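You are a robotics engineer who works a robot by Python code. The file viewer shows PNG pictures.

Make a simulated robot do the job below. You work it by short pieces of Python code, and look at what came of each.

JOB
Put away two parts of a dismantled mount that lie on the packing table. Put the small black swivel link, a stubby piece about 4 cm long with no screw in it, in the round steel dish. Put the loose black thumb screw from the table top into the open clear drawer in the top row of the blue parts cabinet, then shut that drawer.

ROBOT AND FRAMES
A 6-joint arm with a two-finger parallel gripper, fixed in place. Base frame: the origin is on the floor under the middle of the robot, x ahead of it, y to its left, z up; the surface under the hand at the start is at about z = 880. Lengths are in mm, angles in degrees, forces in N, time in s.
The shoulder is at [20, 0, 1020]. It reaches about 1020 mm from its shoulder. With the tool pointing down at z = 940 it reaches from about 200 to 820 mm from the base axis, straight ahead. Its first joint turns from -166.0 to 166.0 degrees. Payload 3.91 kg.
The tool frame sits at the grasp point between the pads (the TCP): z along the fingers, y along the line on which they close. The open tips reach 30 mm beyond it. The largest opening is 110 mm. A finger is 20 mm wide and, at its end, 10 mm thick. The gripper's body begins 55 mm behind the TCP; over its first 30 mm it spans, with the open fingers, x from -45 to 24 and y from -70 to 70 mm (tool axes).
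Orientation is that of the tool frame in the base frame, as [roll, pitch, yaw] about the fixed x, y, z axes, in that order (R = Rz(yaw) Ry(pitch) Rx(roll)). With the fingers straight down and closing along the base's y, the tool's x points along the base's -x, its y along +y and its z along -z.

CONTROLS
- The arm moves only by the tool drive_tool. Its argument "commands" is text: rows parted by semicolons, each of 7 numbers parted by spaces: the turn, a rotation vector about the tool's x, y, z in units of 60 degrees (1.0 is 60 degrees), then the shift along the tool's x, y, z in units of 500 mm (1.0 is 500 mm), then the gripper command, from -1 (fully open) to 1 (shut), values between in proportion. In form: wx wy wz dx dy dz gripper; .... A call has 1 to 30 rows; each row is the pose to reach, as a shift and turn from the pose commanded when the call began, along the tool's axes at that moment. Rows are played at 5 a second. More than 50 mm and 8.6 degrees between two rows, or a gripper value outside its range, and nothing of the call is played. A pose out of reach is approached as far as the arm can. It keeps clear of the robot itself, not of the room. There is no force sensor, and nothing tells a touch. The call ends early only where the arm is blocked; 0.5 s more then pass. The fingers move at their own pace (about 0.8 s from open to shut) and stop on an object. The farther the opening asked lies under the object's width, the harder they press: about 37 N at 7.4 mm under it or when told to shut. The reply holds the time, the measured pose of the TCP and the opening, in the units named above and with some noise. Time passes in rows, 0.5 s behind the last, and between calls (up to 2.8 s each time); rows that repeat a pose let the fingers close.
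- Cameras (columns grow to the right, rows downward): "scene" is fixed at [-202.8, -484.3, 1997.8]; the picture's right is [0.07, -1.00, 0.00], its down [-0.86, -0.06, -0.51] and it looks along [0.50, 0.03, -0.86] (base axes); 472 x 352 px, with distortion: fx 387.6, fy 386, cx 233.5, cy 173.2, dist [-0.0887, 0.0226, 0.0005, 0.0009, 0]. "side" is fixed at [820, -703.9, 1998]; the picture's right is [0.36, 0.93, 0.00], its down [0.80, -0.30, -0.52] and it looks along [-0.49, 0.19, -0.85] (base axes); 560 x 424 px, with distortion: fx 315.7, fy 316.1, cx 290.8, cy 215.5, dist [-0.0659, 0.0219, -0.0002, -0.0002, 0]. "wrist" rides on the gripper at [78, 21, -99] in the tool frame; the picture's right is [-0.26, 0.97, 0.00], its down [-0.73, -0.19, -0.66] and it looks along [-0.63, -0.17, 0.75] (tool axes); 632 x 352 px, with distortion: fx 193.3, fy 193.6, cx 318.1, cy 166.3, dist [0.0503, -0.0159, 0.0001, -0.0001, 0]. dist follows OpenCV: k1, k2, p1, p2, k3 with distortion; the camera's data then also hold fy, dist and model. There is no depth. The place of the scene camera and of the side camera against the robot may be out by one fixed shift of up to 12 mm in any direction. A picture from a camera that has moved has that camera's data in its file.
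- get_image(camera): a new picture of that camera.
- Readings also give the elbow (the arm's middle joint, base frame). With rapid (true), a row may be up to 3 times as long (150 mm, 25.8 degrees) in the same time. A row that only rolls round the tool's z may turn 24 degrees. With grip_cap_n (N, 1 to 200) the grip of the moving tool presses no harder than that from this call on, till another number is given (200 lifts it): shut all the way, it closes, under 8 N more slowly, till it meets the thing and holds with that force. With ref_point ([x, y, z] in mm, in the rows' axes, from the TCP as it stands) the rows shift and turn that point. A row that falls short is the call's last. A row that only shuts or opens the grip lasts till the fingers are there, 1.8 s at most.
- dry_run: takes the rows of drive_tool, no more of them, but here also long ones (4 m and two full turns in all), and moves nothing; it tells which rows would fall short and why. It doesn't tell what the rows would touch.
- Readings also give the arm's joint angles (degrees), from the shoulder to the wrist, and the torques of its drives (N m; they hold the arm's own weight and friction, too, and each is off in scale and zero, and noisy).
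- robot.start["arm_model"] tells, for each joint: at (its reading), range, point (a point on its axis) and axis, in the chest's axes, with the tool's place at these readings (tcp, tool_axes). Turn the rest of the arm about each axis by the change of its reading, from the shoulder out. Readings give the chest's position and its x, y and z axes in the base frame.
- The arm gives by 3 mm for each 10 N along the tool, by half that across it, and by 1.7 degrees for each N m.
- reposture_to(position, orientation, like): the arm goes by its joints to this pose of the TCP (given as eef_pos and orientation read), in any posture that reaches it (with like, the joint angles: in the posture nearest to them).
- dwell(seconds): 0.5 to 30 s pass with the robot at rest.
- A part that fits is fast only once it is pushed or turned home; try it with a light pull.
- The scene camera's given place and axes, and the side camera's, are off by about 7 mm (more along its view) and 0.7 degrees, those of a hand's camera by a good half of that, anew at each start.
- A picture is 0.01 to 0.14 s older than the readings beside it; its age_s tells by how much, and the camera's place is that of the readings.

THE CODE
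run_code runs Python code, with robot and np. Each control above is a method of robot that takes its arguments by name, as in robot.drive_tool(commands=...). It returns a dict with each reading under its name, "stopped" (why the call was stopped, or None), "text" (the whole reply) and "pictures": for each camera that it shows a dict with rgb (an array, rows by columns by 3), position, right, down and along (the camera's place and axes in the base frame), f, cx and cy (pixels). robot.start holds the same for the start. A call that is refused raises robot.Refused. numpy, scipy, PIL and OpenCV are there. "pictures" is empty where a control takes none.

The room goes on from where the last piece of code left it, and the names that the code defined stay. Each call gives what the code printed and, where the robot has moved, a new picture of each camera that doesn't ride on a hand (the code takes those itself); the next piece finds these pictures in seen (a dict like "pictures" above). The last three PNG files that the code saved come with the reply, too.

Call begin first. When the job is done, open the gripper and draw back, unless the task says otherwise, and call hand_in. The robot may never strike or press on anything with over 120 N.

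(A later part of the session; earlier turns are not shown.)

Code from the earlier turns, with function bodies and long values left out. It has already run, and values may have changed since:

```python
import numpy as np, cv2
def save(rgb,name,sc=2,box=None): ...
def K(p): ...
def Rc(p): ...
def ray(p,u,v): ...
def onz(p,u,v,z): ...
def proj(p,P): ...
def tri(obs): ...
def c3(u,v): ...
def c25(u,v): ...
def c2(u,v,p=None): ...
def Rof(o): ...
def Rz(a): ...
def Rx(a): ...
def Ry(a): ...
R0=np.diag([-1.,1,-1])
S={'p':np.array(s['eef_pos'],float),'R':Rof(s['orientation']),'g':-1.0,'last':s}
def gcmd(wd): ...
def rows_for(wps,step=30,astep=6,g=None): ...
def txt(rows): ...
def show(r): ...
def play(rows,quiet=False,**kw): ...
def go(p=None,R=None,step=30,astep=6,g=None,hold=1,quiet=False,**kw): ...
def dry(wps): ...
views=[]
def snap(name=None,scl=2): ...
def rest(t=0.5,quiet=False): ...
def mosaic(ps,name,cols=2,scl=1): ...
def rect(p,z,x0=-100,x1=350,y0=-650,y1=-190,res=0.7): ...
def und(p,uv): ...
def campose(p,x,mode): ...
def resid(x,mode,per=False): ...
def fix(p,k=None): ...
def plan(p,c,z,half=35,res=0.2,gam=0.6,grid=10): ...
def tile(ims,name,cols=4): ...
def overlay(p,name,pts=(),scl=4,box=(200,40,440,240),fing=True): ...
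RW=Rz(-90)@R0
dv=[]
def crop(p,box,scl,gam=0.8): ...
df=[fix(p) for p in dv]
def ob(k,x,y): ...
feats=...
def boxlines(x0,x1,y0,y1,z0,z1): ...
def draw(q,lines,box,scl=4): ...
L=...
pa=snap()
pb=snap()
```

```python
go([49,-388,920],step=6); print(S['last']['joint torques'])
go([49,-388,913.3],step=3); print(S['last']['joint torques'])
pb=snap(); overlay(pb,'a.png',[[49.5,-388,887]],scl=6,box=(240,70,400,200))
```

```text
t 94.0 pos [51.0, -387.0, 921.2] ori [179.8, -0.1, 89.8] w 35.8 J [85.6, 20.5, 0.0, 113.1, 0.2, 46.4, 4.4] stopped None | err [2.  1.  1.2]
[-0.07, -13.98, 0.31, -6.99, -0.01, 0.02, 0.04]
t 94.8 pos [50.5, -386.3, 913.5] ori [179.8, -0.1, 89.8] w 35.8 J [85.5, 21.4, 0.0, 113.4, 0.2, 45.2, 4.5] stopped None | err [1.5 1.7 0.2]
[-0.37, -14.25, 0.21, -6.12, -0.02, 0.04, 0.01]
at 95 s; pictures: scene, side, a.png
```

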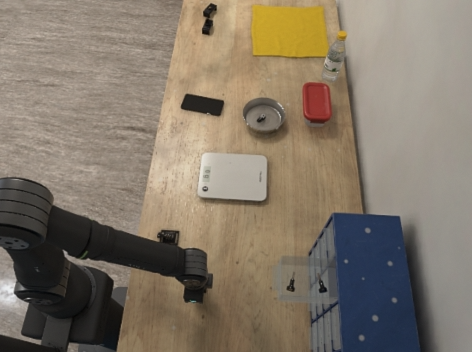

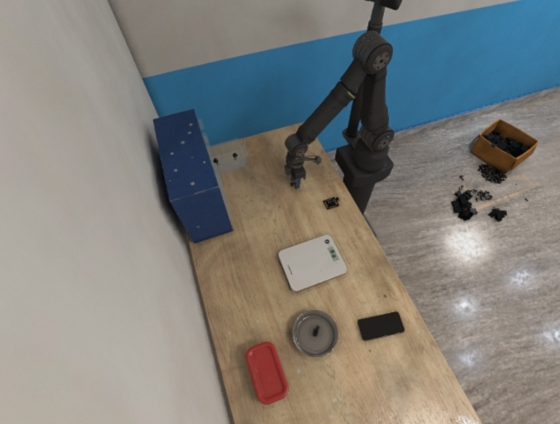

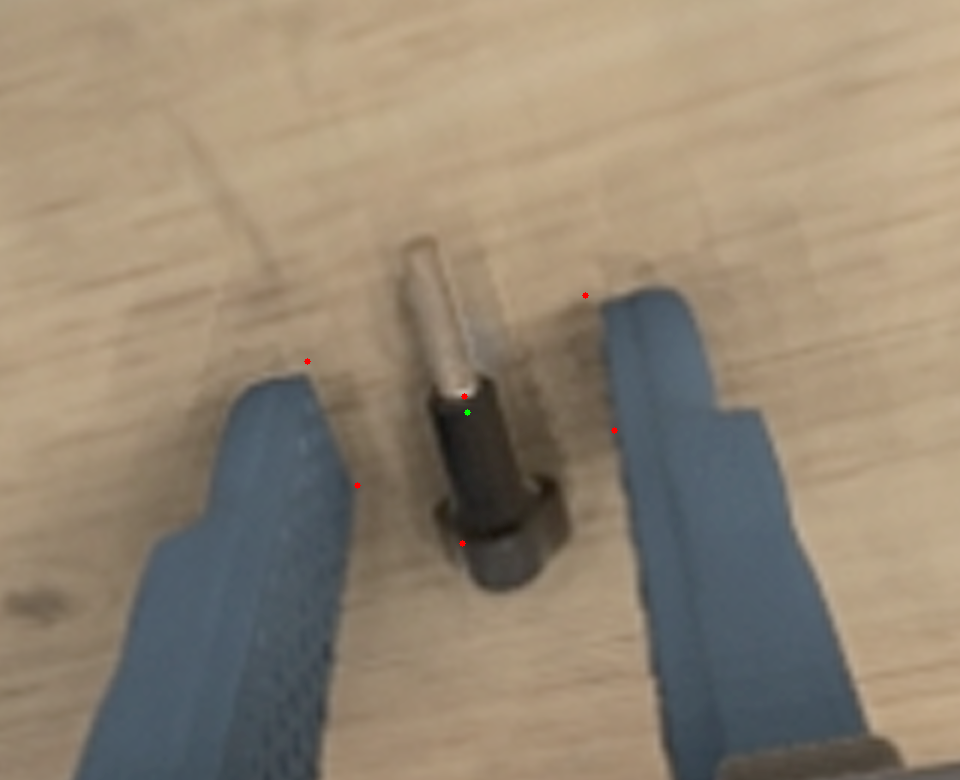

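```python
go([49,-390.3,912.6],step=3); print(S['last']['joint torques'])
go(g=1,hold=6,grip_cap_n=20); p=snap(); overlay(p,'a.png',scl=6,box=(240,70,400,200),fing=False)
go([49,-390.3,950],step=8); p=snap(); overlay(p,'b.png',scl=6,box=(240,70,400,200),fing=False)
```

```text
t 95.4 pos [51.7, -388.6, 913.3] ori [179.8, -0.1, 89.8] w 35.8 J [85.5, 21.7, 0.0, 113.2, 0.2, 45.1, 4.4] stopped None | err [2.7 1.7 0.7]
[-0.54, -14.94, 0.08, -6.74, 0.02, 0.14, 0.08]
t 98.4 pos [51.7, -388.6, 913.3] ori [179.8, -0.1, 89.8] w 8.5 J [85.5, 21.7, 0.0, 113.2, 0.2, 45.2, 4.5] stopped None | err [2.7 1.7 0.7]
t 100.0 pos [48.9, -387.7, 950.5] ori [179.8, -0.1, 89.8] w 8.5 J [85.8, 17.4, 0.0, 111.5, 0.2, 51.1, 4.2] stopped None | err [-0.1  2.6  0.5]
at 100 s; pictures: scene, side, a.png, b.png
```

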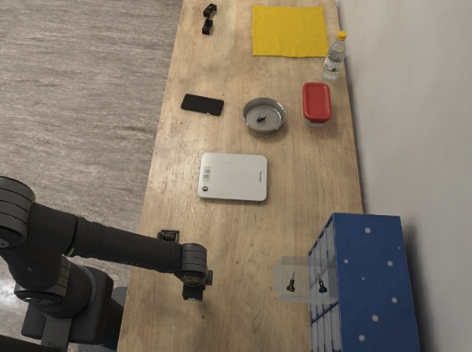

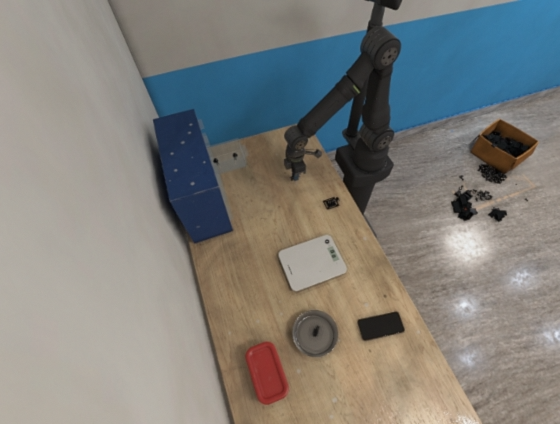

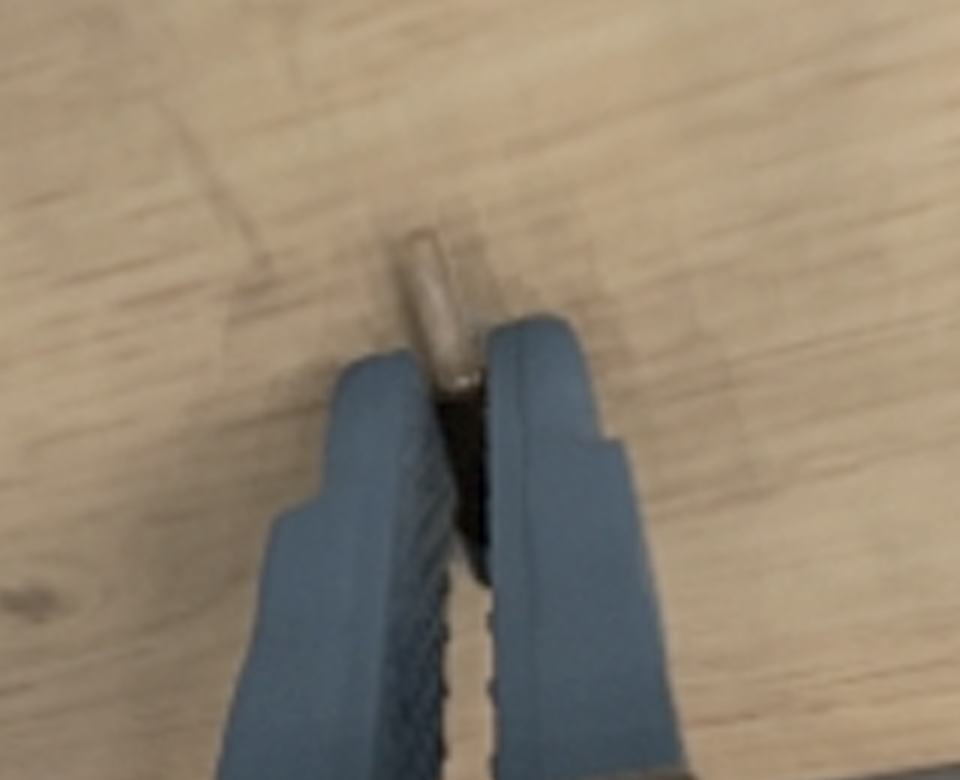

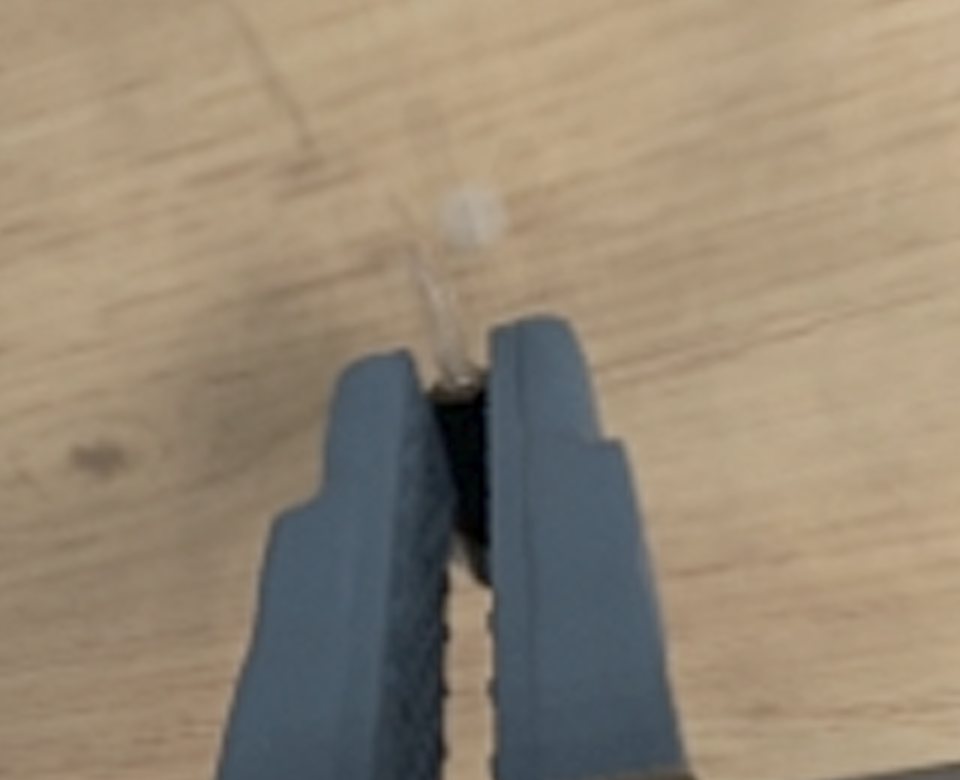

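```python
go([49,-400,1245],quiet=True,step=25)
go([35,-480,1245],R0,quiet=True)
go([28,-652,1235],quiet=True,step=20); rest()
p=snap(); save(p['rgb'],'a.png',2)
Ld=boxlines(-16,73,-709,-588,1108,1170)+[(np.array([4,-652,1116.]),np.array([51,-652,1116.]))]
save(draw(fix(p),Ld,(200,0,440,220)),'b.png',1)
```

```text
t 108.9 pos [27.5, -653.5, 1236.1] ori [179.9, 0.4, 179.8] w 8.5 J [89.5, 42.6, 0.0, 30.0, 0.4, 107.4, -89.3] stopped None | err [-0.5 -1.5  1.1]
at 109 s; pictures: scene, side, a.png, b.png
```

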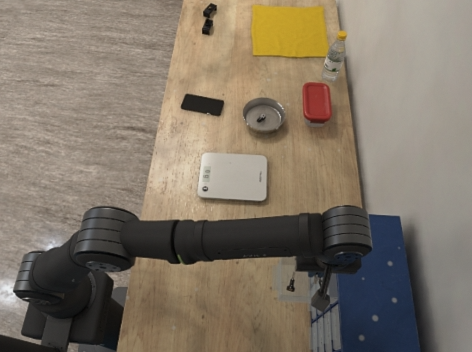

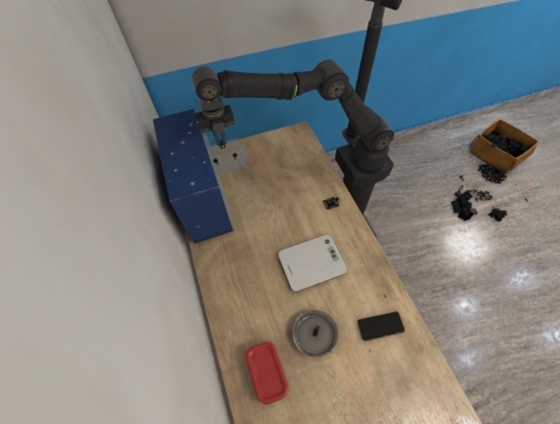

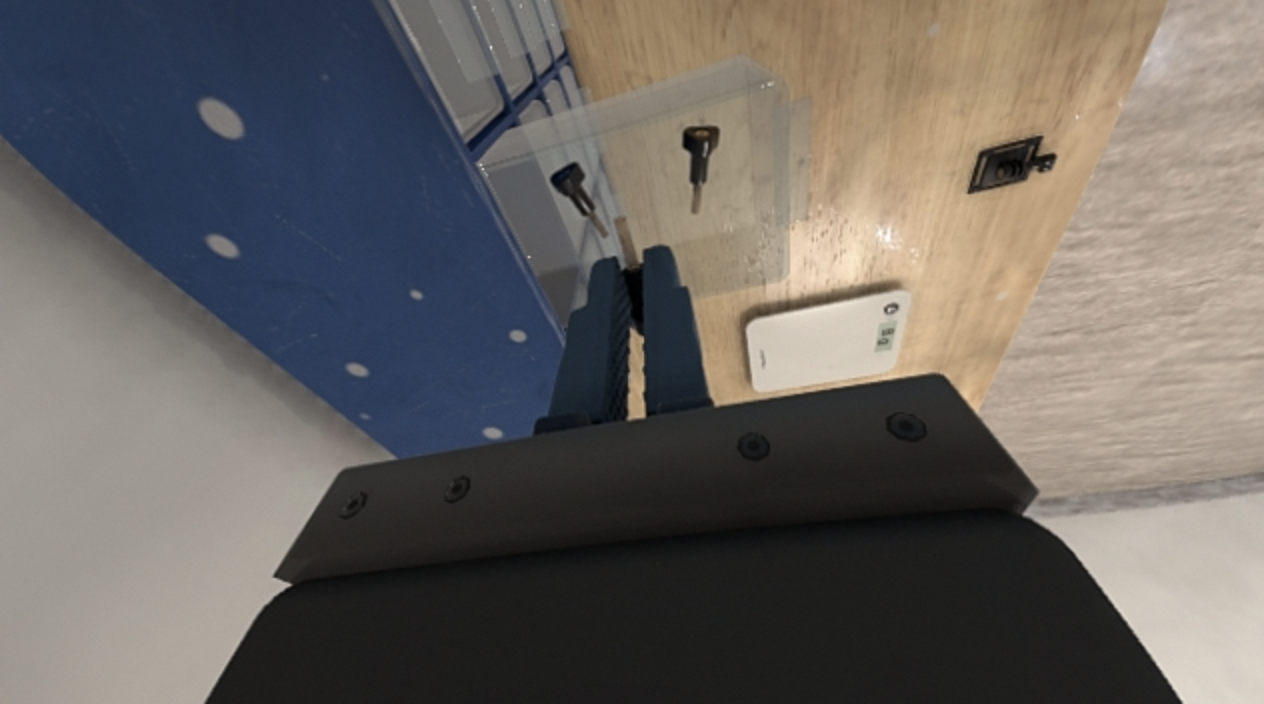

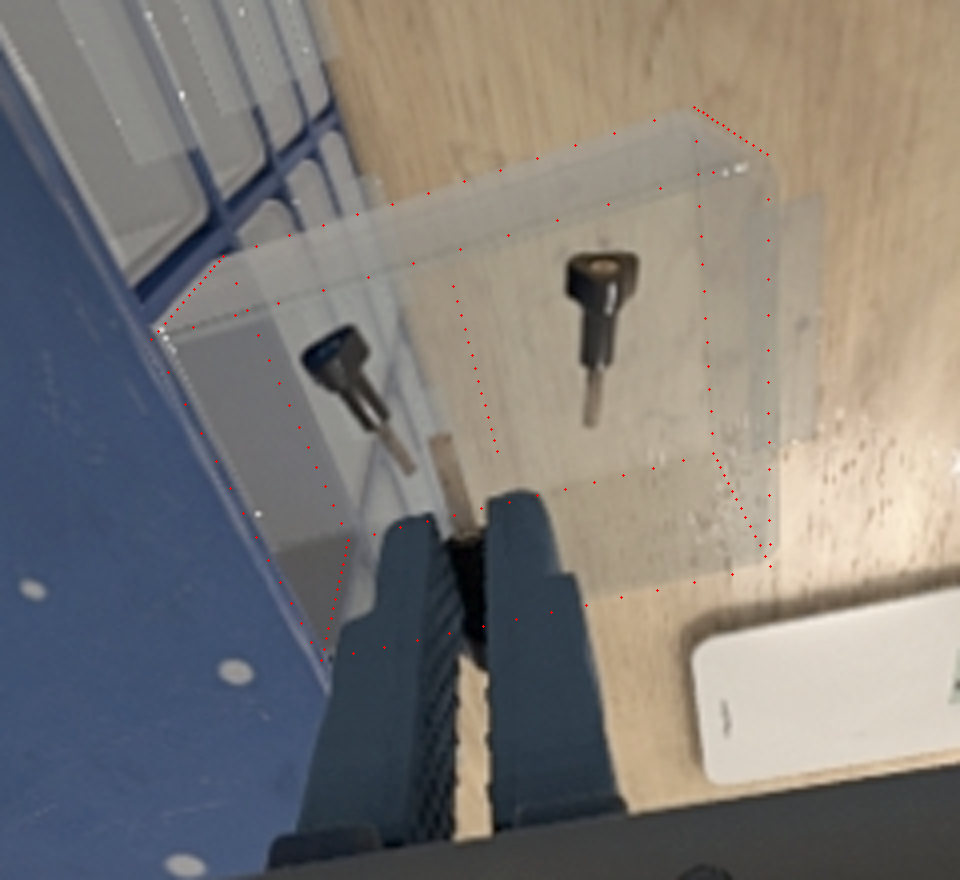

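```python
for z,st in ((1185,12),(1160,8),(1151,4)):
    go([28,-650,z],step=st); print(S['last']['joint torques'])
    p=snap()
    if z==1185: p1=p
save(p['rgb'],'a.png',2)
save(draw(fix(p),Ld,(180,20,460,220)),'b.png',1)
def o2(p,x,y): return (fix(p),x,y)
tile([plan(fix(q),(28,-650),1116,half=60,res=0.25,gam=.8) for q in (dv[2],views[-4],p1,p)],'c.png',2)
```

```text
t 110.3 pos [28.0, -649.4, 1184.5] ori [179.9, 0.4, 179.8] w 8.5 J [89.3, 40.7, 0.0, 40.5, 0.4, 98.9, -89.2] stopped None | err [ 0.   0.6 -0.5]
[-0.33, -25.82, 0.03, -10.08, -0.02, 0.08, 0.05]
t 111.5 pos [28.1, -650.9, 1160.6] ori [179.9, 0.4, 179.8] w 8.5 J [89.4, 40.5, 0.0, 44.2, 0.4, 95.4, -89.3] stopped None | err [ 0.1 -0.9  0.6]
[-0.95, -26.4, 0.17, -9.6, -0.03, -0.04, 0.05]
t 112.5 pos [28.3, -650.8, 1150.2] ori [179.9, 0.4, 179.8] w 8.5 J [89.4, 40.5, 0.0, 45.6, 0.4, 94.0, -89.3] stopped None | err [ 0.3 -0.8 -0.8]
[0.05, -26.21, 0.38, -9.86, -0.02, -0.05, 0.07]
at 113 s; pictures: scene, side, a.png, b.png, c.png
```

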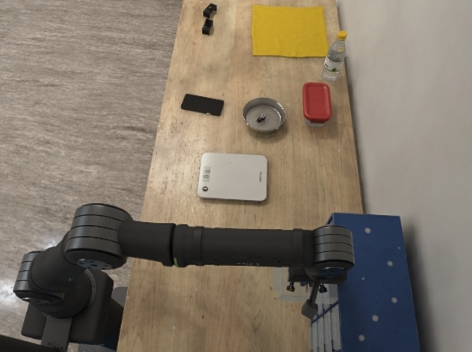

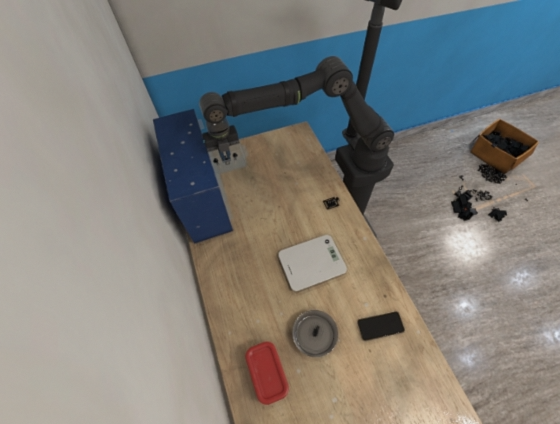

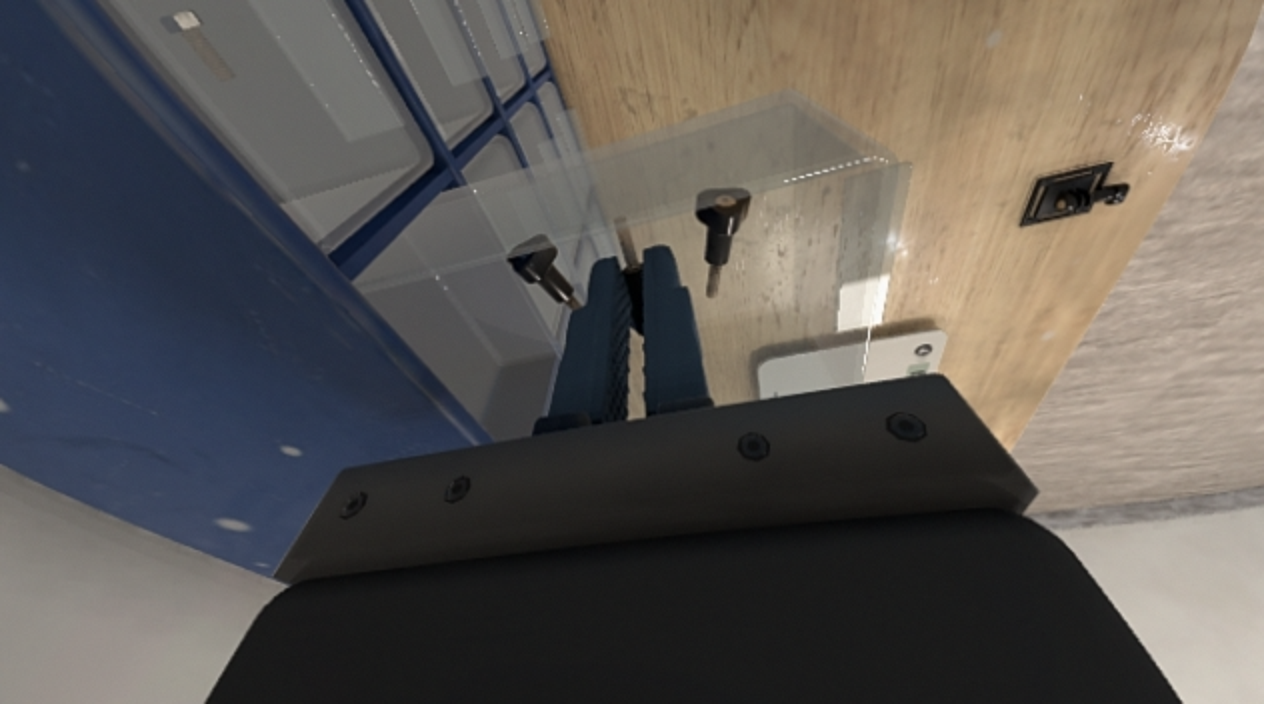

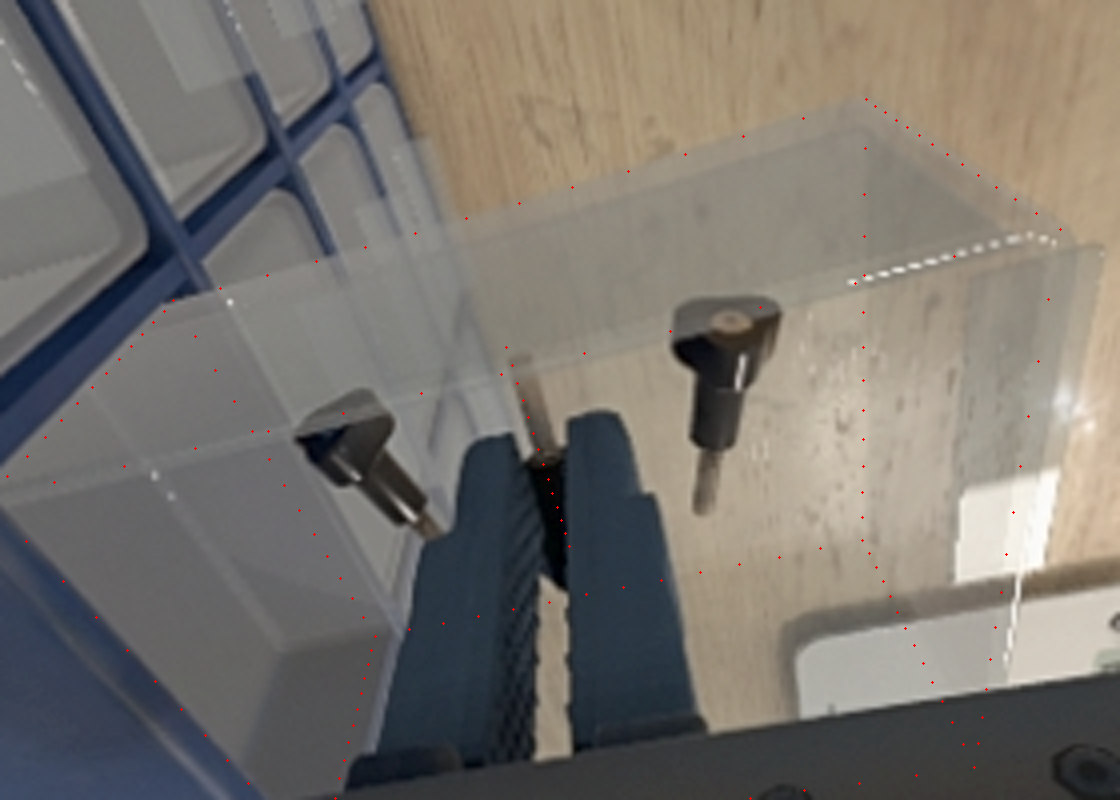

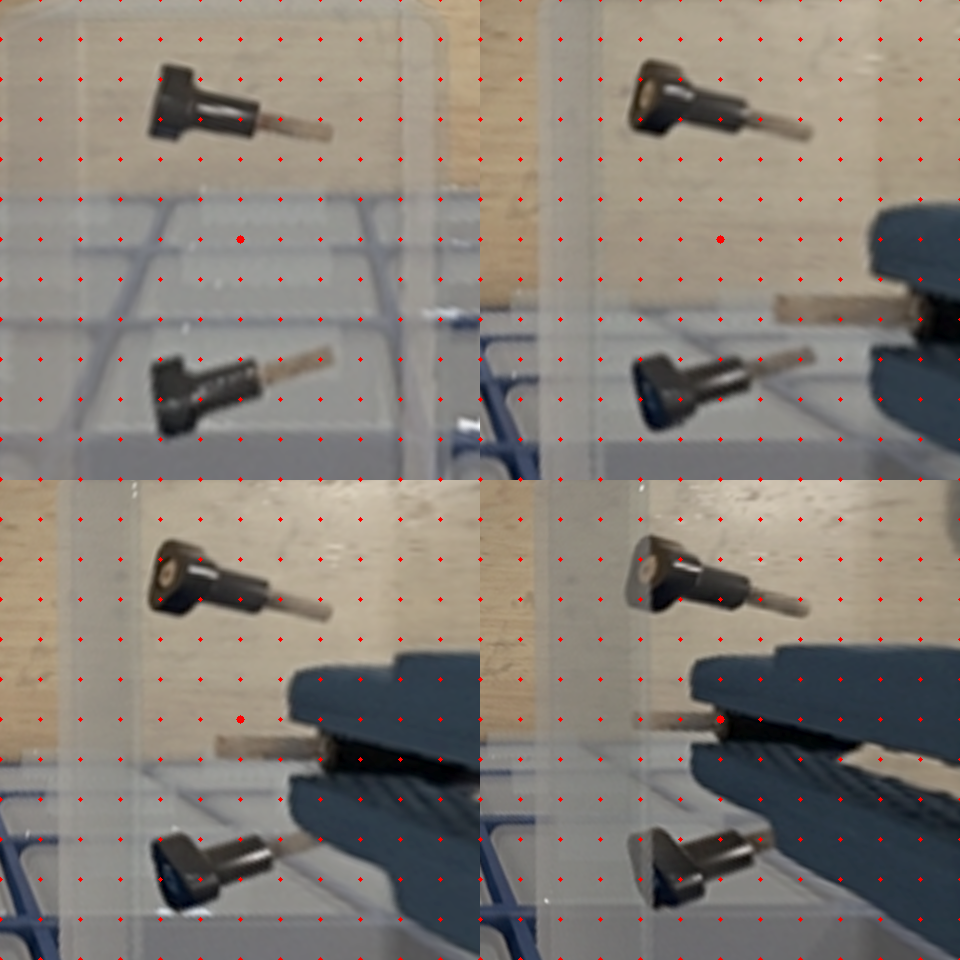

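```python
for z in (1147,1144.5):
    r=go([28,-651,z],step=2); print(S['last']['joint torques'])
    if r['joint torques'][1]>-24 or r['joint torques'][3]>-8.3: break
p=snap(); overlay(p,'a.png',scl=5,box=(230,60,410,200),fing=False)
```

```text
t 113.4 pos [28.5, -651.3, 1146.9] ori [179.9, 0.4, 179.8] w 8.5 J [89.4, 40.7, 0.0, 45.9, 0.4, 93.6, -89.3] stopped None | err [ 0.5 -0.3 -0.1]
[-0.29, -25.86, 0.06, -9.66, 0.01, 0.08, 0.09]
t 114.5 pos [29.3, -651.9, 1144.0] ori [179.9, 0.4, 179.8] w 8.5 J [89.3, 40.6, 0.0, 46.4, 0.4, 93.1, -89.2] stopped None | err [ 1.3 -0.9 -0.5]
[-0.01, -26.09, 0.13, -10.44, -0.01, 0.18, 0.05]
at 114 s; pictures: scene, side, a.png
```

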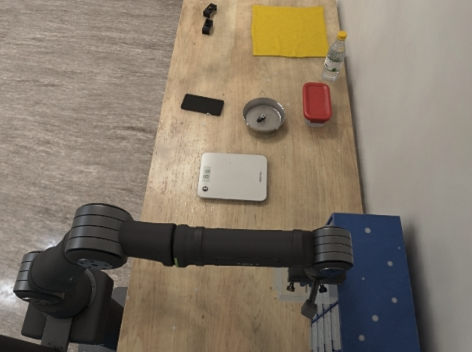

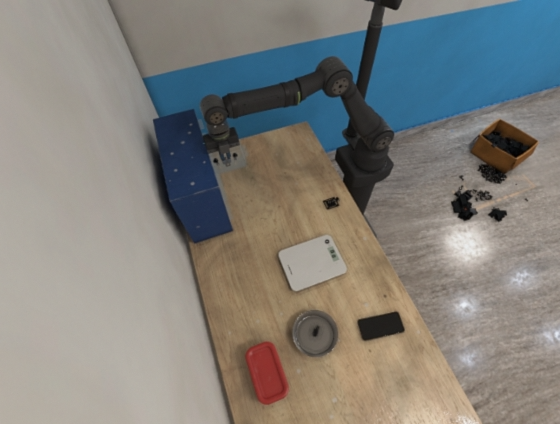

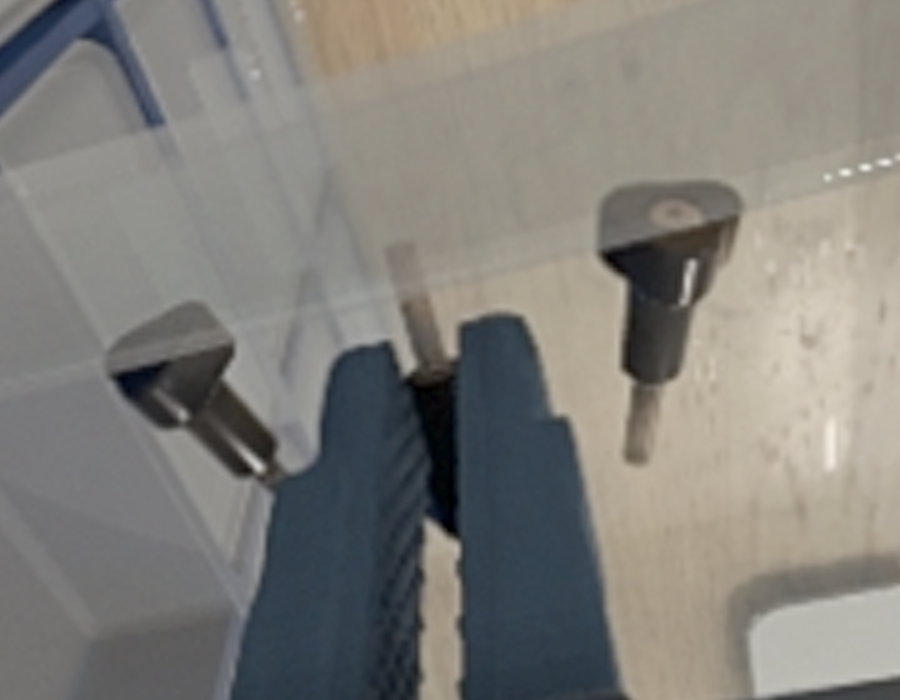

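```python
go([28,-650.5,1143.8],step=2,quiet=True)
go(g=gcmd(19),hold=5); p=snap(); overlay(p,'a.png',scl=5,box=(230,60,410,200),fing=False)
go([28,-650.5,1170],step=6,quiet=True)
go([28,-650.5,1235],step=15); p=snap(); overlay(p,'b.png',scl=4,box=(220,20,440,200),fing=False)
```

```text
t 116.7 pos [28.8, -650.1, 1143.1] ori [179.9, 0.4, 179.8] w 19.4 J [89.3, 40.6, 0.0, 46.6, 0.4, 93.0, -89.2] stopped None | err [ 0.8  0.4 -0.7]
t 119.4 pos [28.1, -648.8, 1234.7] ori [179.9, 0.4, 179.8] w 19.4 J [89.4, 41.9, 0.0, 31.1, 0.4, 107.0, -89.2] stopped None | err [ 0.1  1.7 -0.3]
at 119 s; pictures: scene, side, a.png, b.png
```

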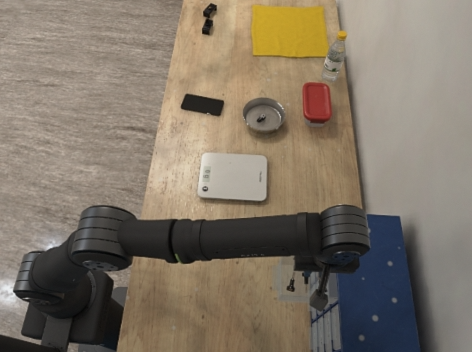

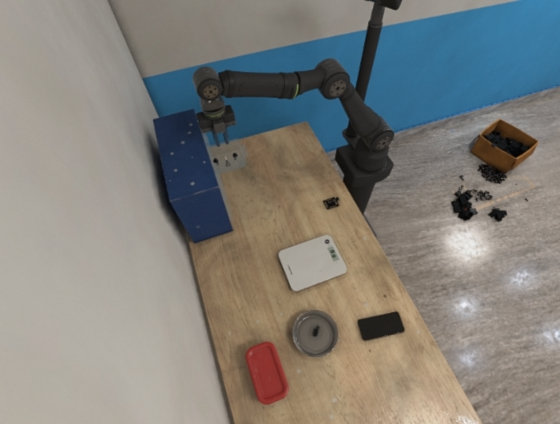

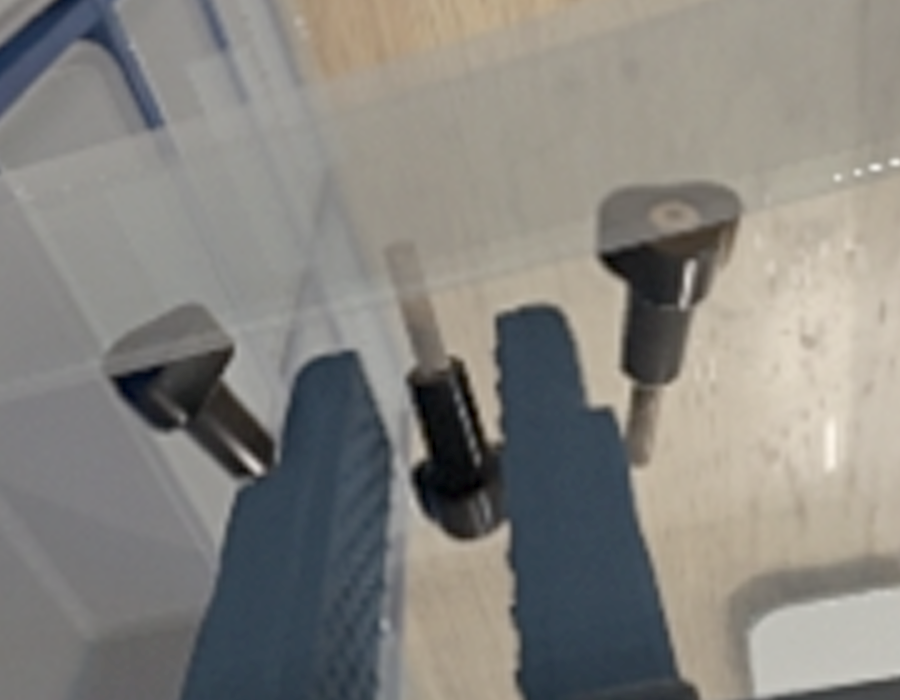

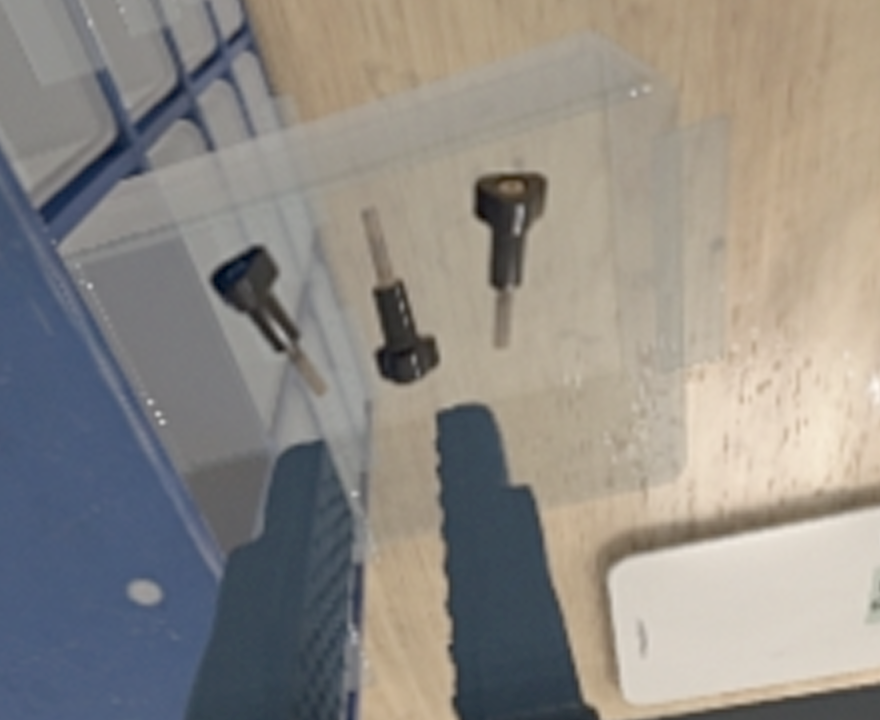

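```python
go([28,-530,1240],quiet=True)
go([28,-530,1240],RW,quiet=True)
go([28,-535,1163],step=20,quiet=True)
go([28,-552,1163],step=6); rest(); print(S['last']['joint torques'])
p=snap(); save(draw(fix(p),L,(200,40,440,240)),'a.png',1)
dry([([28,-690,1163],RW)])
```

```text
t 126.7 pos [28.8, -550.7, 1163.8] ori [179.8, 0.0, 90.1] w 19.4 J [89.1, 25.3, 0.0, 66.7, 0.2, 87.9, 0.8] stopped None | err [0.8 1.3 0.8]
t 127.2 pos [28.7, -550.5, 1163.8] ori [179.8, 0.1, 90.1] w 19.4 J [89.1, 25.3, 0.0, 66.7, 0.2, 87.9, 0.8] stopped None | err [0.7 1.5 0.8]
[-0.45, -20.1, 0.07, -9.4, 0.04, 0.07, 0.03]
every row is in reach
at 127 s; pictures: scene, side, a.png
```

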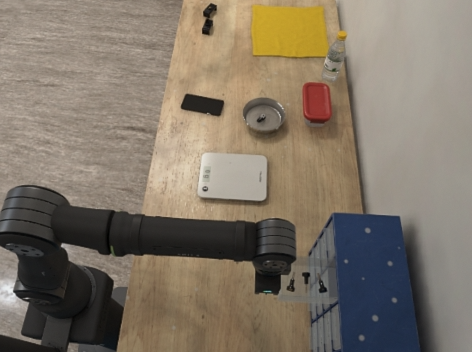

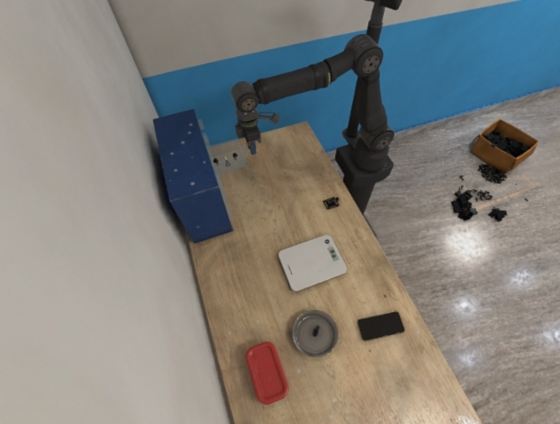

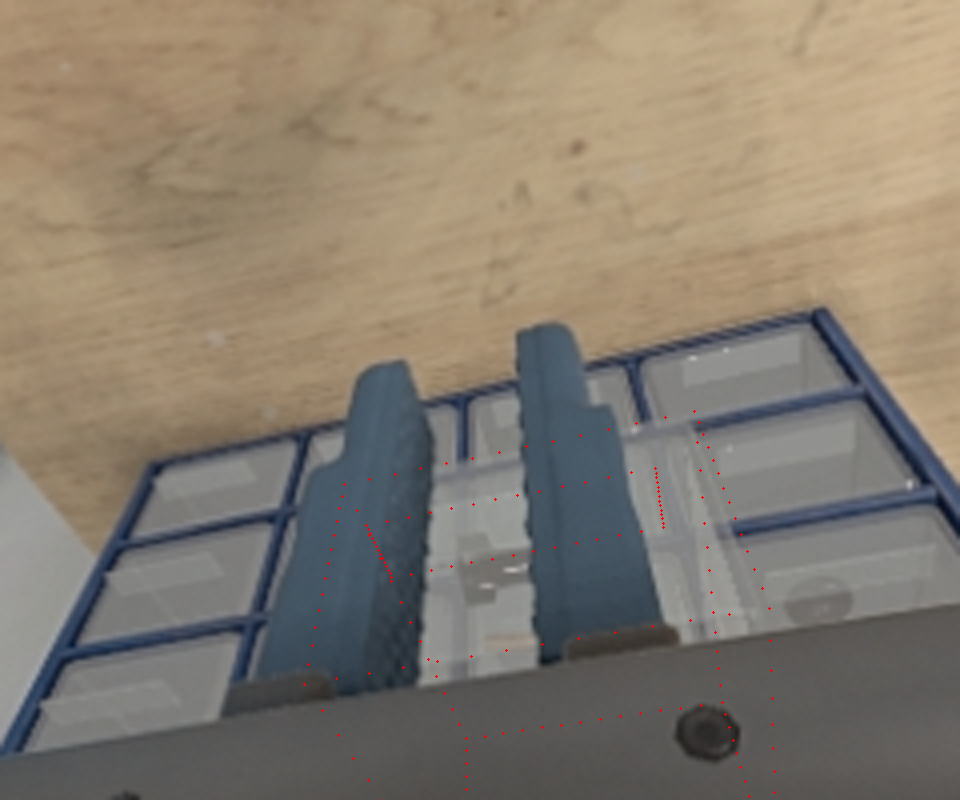

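```python
def push(y,step=3,z=1163):
    r=go([28,y,z],step=step,quiet=True); t=r['joint torques']
    print(y,r['eef_pos'],r['orientation'],t,'F~%.1f'%((t[5]-0.07)/0.223)); return (t[5]-0.07)/0.223
for y in (-562,-568,-580,-600,-625,-650):
    f=push(y)
    if abs(f)>8: break
p=snap(); save(draw(fix(p),L[-1:],(200,40,440,240)),'a.png',1)
```

```text
-562 [27.8, -562.7, 1162.8] [179.7, 0.0, 90.1] [0.12, -20.23, 0.18, -10.06, 0.01, 0.11, -0.03] F~0.2
-568 [27.4, -568.0, 1163.7] [179.7, 0.1, 90.1] [-0.01, -20.12, 0.16, -10.21, 0.1, 0.04, 0.0] F~-0.1
-580 [26.7, -579.7, 1162.7] [179.7, 0.0, 90.1] [0.34, -21.22, 0.04, -9.8, -0.01, 0.14, 0.06] F~0.3
-600 [29.5, -600.6, 1162.1] [179.8, 0.0, 90.1] [-0.43, -22.96, 0.18, -10.22, 0.0, 0.06, 0.1] F~-0.0
-625 [27.4, -624.2, 1162.6] [179.8, 0.0, 90.1] [0.16, -24.79, 0.12, -9.62, 0.08, 0.0, -0.01] F~-0.3
-650 [27.7, -651.8, 1162.9] [179.7, 0.0, 90.1] [0.17, -25.6, 0.22, -9.84, 0.02, 0.02, -0.02] F~-0.2
at 136 s; pictures: scene, side, a.png
```

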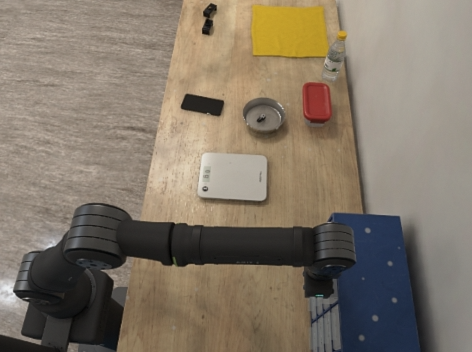

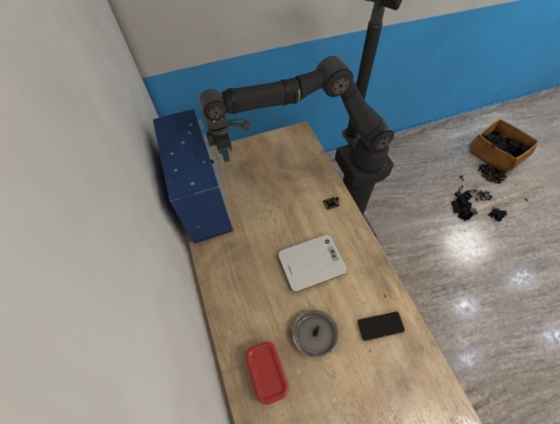

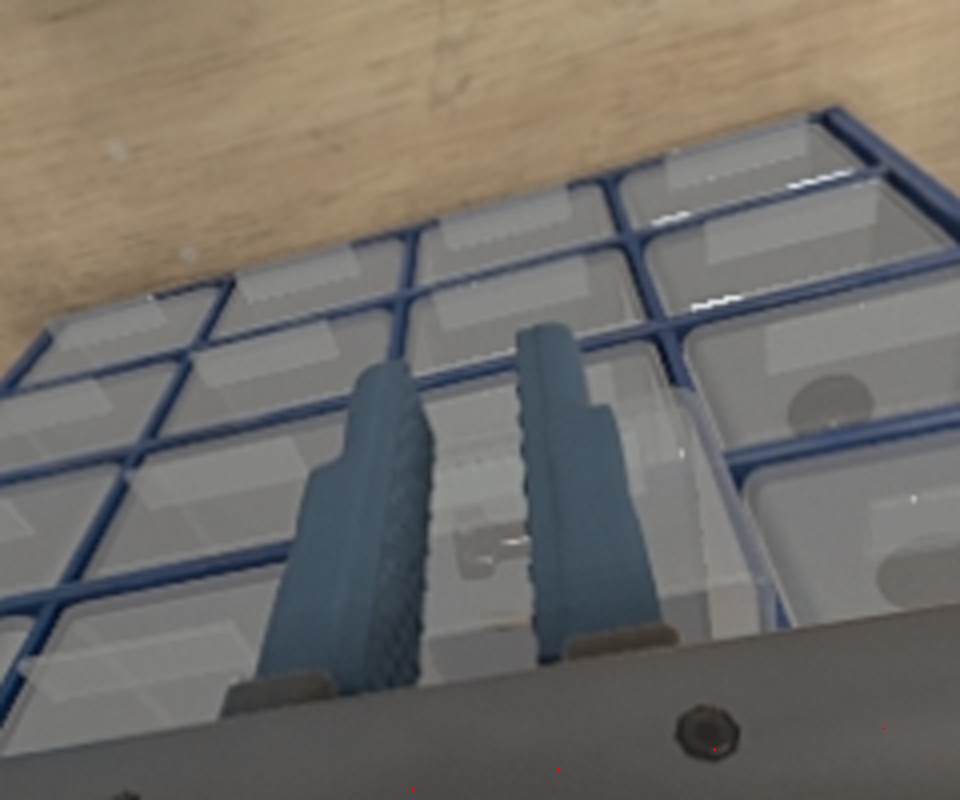

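```python
for y in (-665,-672,-676,-679,-681,-683,-685,-687):
    f=push(y,step=2)
    if abs(f)>2.5: break
p=snap(); save(draw(fix(p),L[-1:],(180,20,480,240)),'a.png',1)
```

```text
-665 [28.0, -666.2, 1161.4] [179.8, 0.0, 90.1] [-0.52, -26.75, 0.12, -10.26, 0.01, 0.11, 0.02] F~0.2
-672 [26.5, -671.8, 1161.8] [179.8, 0.0, 90.1] [-0.1, -27.47, 0.01, -10.22, -0.05, 0.11, 0.03] F~0.2
-676 [27.3, -676.0, 1162.6] [179.8, 0.1, 90.1] [0.04, -27.6, 0.26, -9.86, 0.01, 0.09, 0.04] F~0.1
-679 [28.1, -679.4, 1162.9] [179.8, 0.0, 90.1] [-0.28, -27.51, 0.26, -9.82, 0.03, 0.11, 0.02] F~0.2
-681 [26.7, -680.3, 1163.6] [179.8, -0.1, 90.1] [-0.39, -27.2, 0.43, -11.08, 0.06, -0.86, 0.1] F~-4.2
at 141 s; pictures: scene, side, a.png
```

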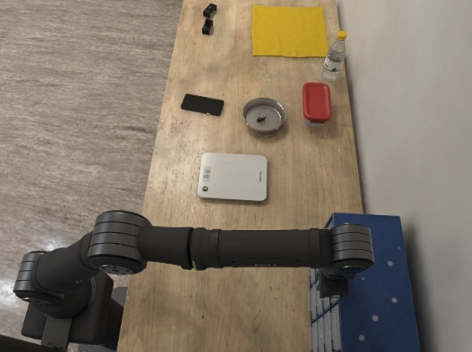

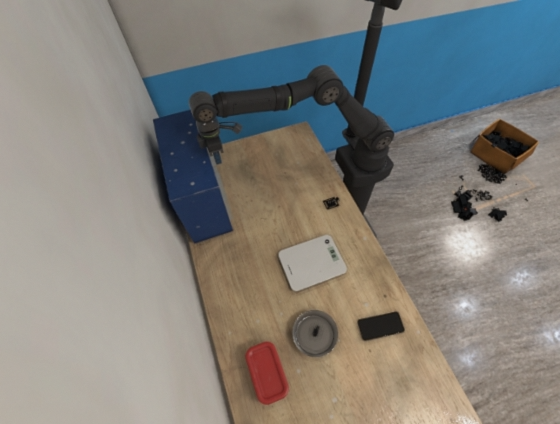

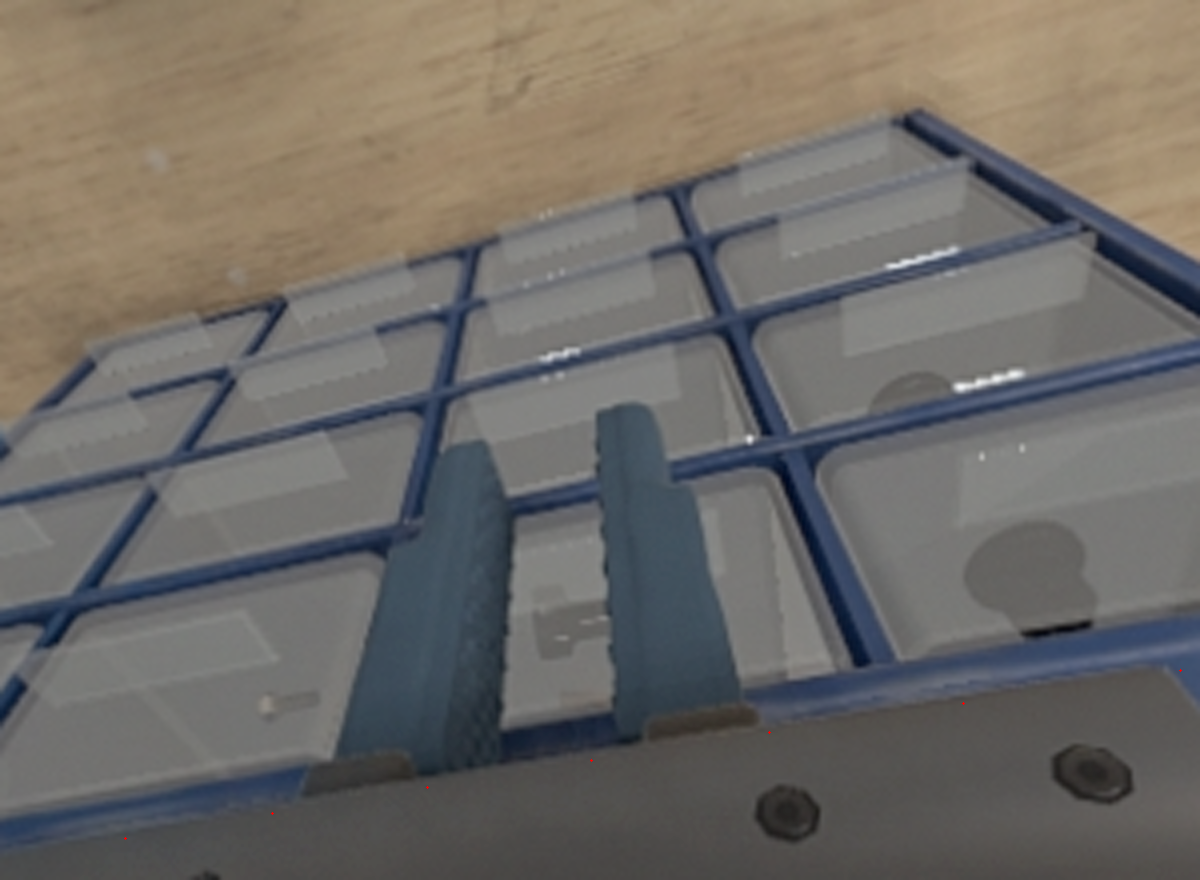

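```python
go([28,-665,1163],step=4,quiet=True)
go([28,-620,1170],step=12,quiet=True)
go([28,-620,1250],g=-1,quiet=True)
go([25,-660,1245],quiet=True);rest(); q1=snap()
go([25,-600,1250],quiet=True)
go([25,-570,1200],Rz(-90)@Ry(-30)@R0,quiet=True);rest(); q2=snap()
save(crop(q1,(170,60,470,220),5),'a.png',1)
save(crop(q2,(200,40,440,230),5),'b.png',1)
# plan view at the handles' height
im,m,_,_=rect(fix(q1),1145,-130,190,-740,-660,0.25)
im=im[::-1].copy()
for y in (-690,):
    for x in range(0,im.shape[1],16): cv2.circle(im,(x,int(im.shape[0]-1-(y+740)/.25)),1,(255,0,0),-1)
save(im,'c.png',1)
```

```text
t 146.5 pos [26.1, -660.7, 1243.3] ori [179.8, 0.0, 90.1] w 110.0 J [89.5, 45.0, 0.0, 24.6, 0.2, 110.4, 0.5] stopped None | err [ 1.1 -0.7 -1.7]
t 149.5 pos [23.8, -569.8, 1201.7] ori [179.7, 29.9, 89.7] w 110.0 J [89.7, 13.8, 0.0, 79.9, 0.0, 56.4, 0.6] stopped None | err [-1.2  0.2  1.7]
at 149 s; pictures: scene, side, a.png, b.png, c.png
```

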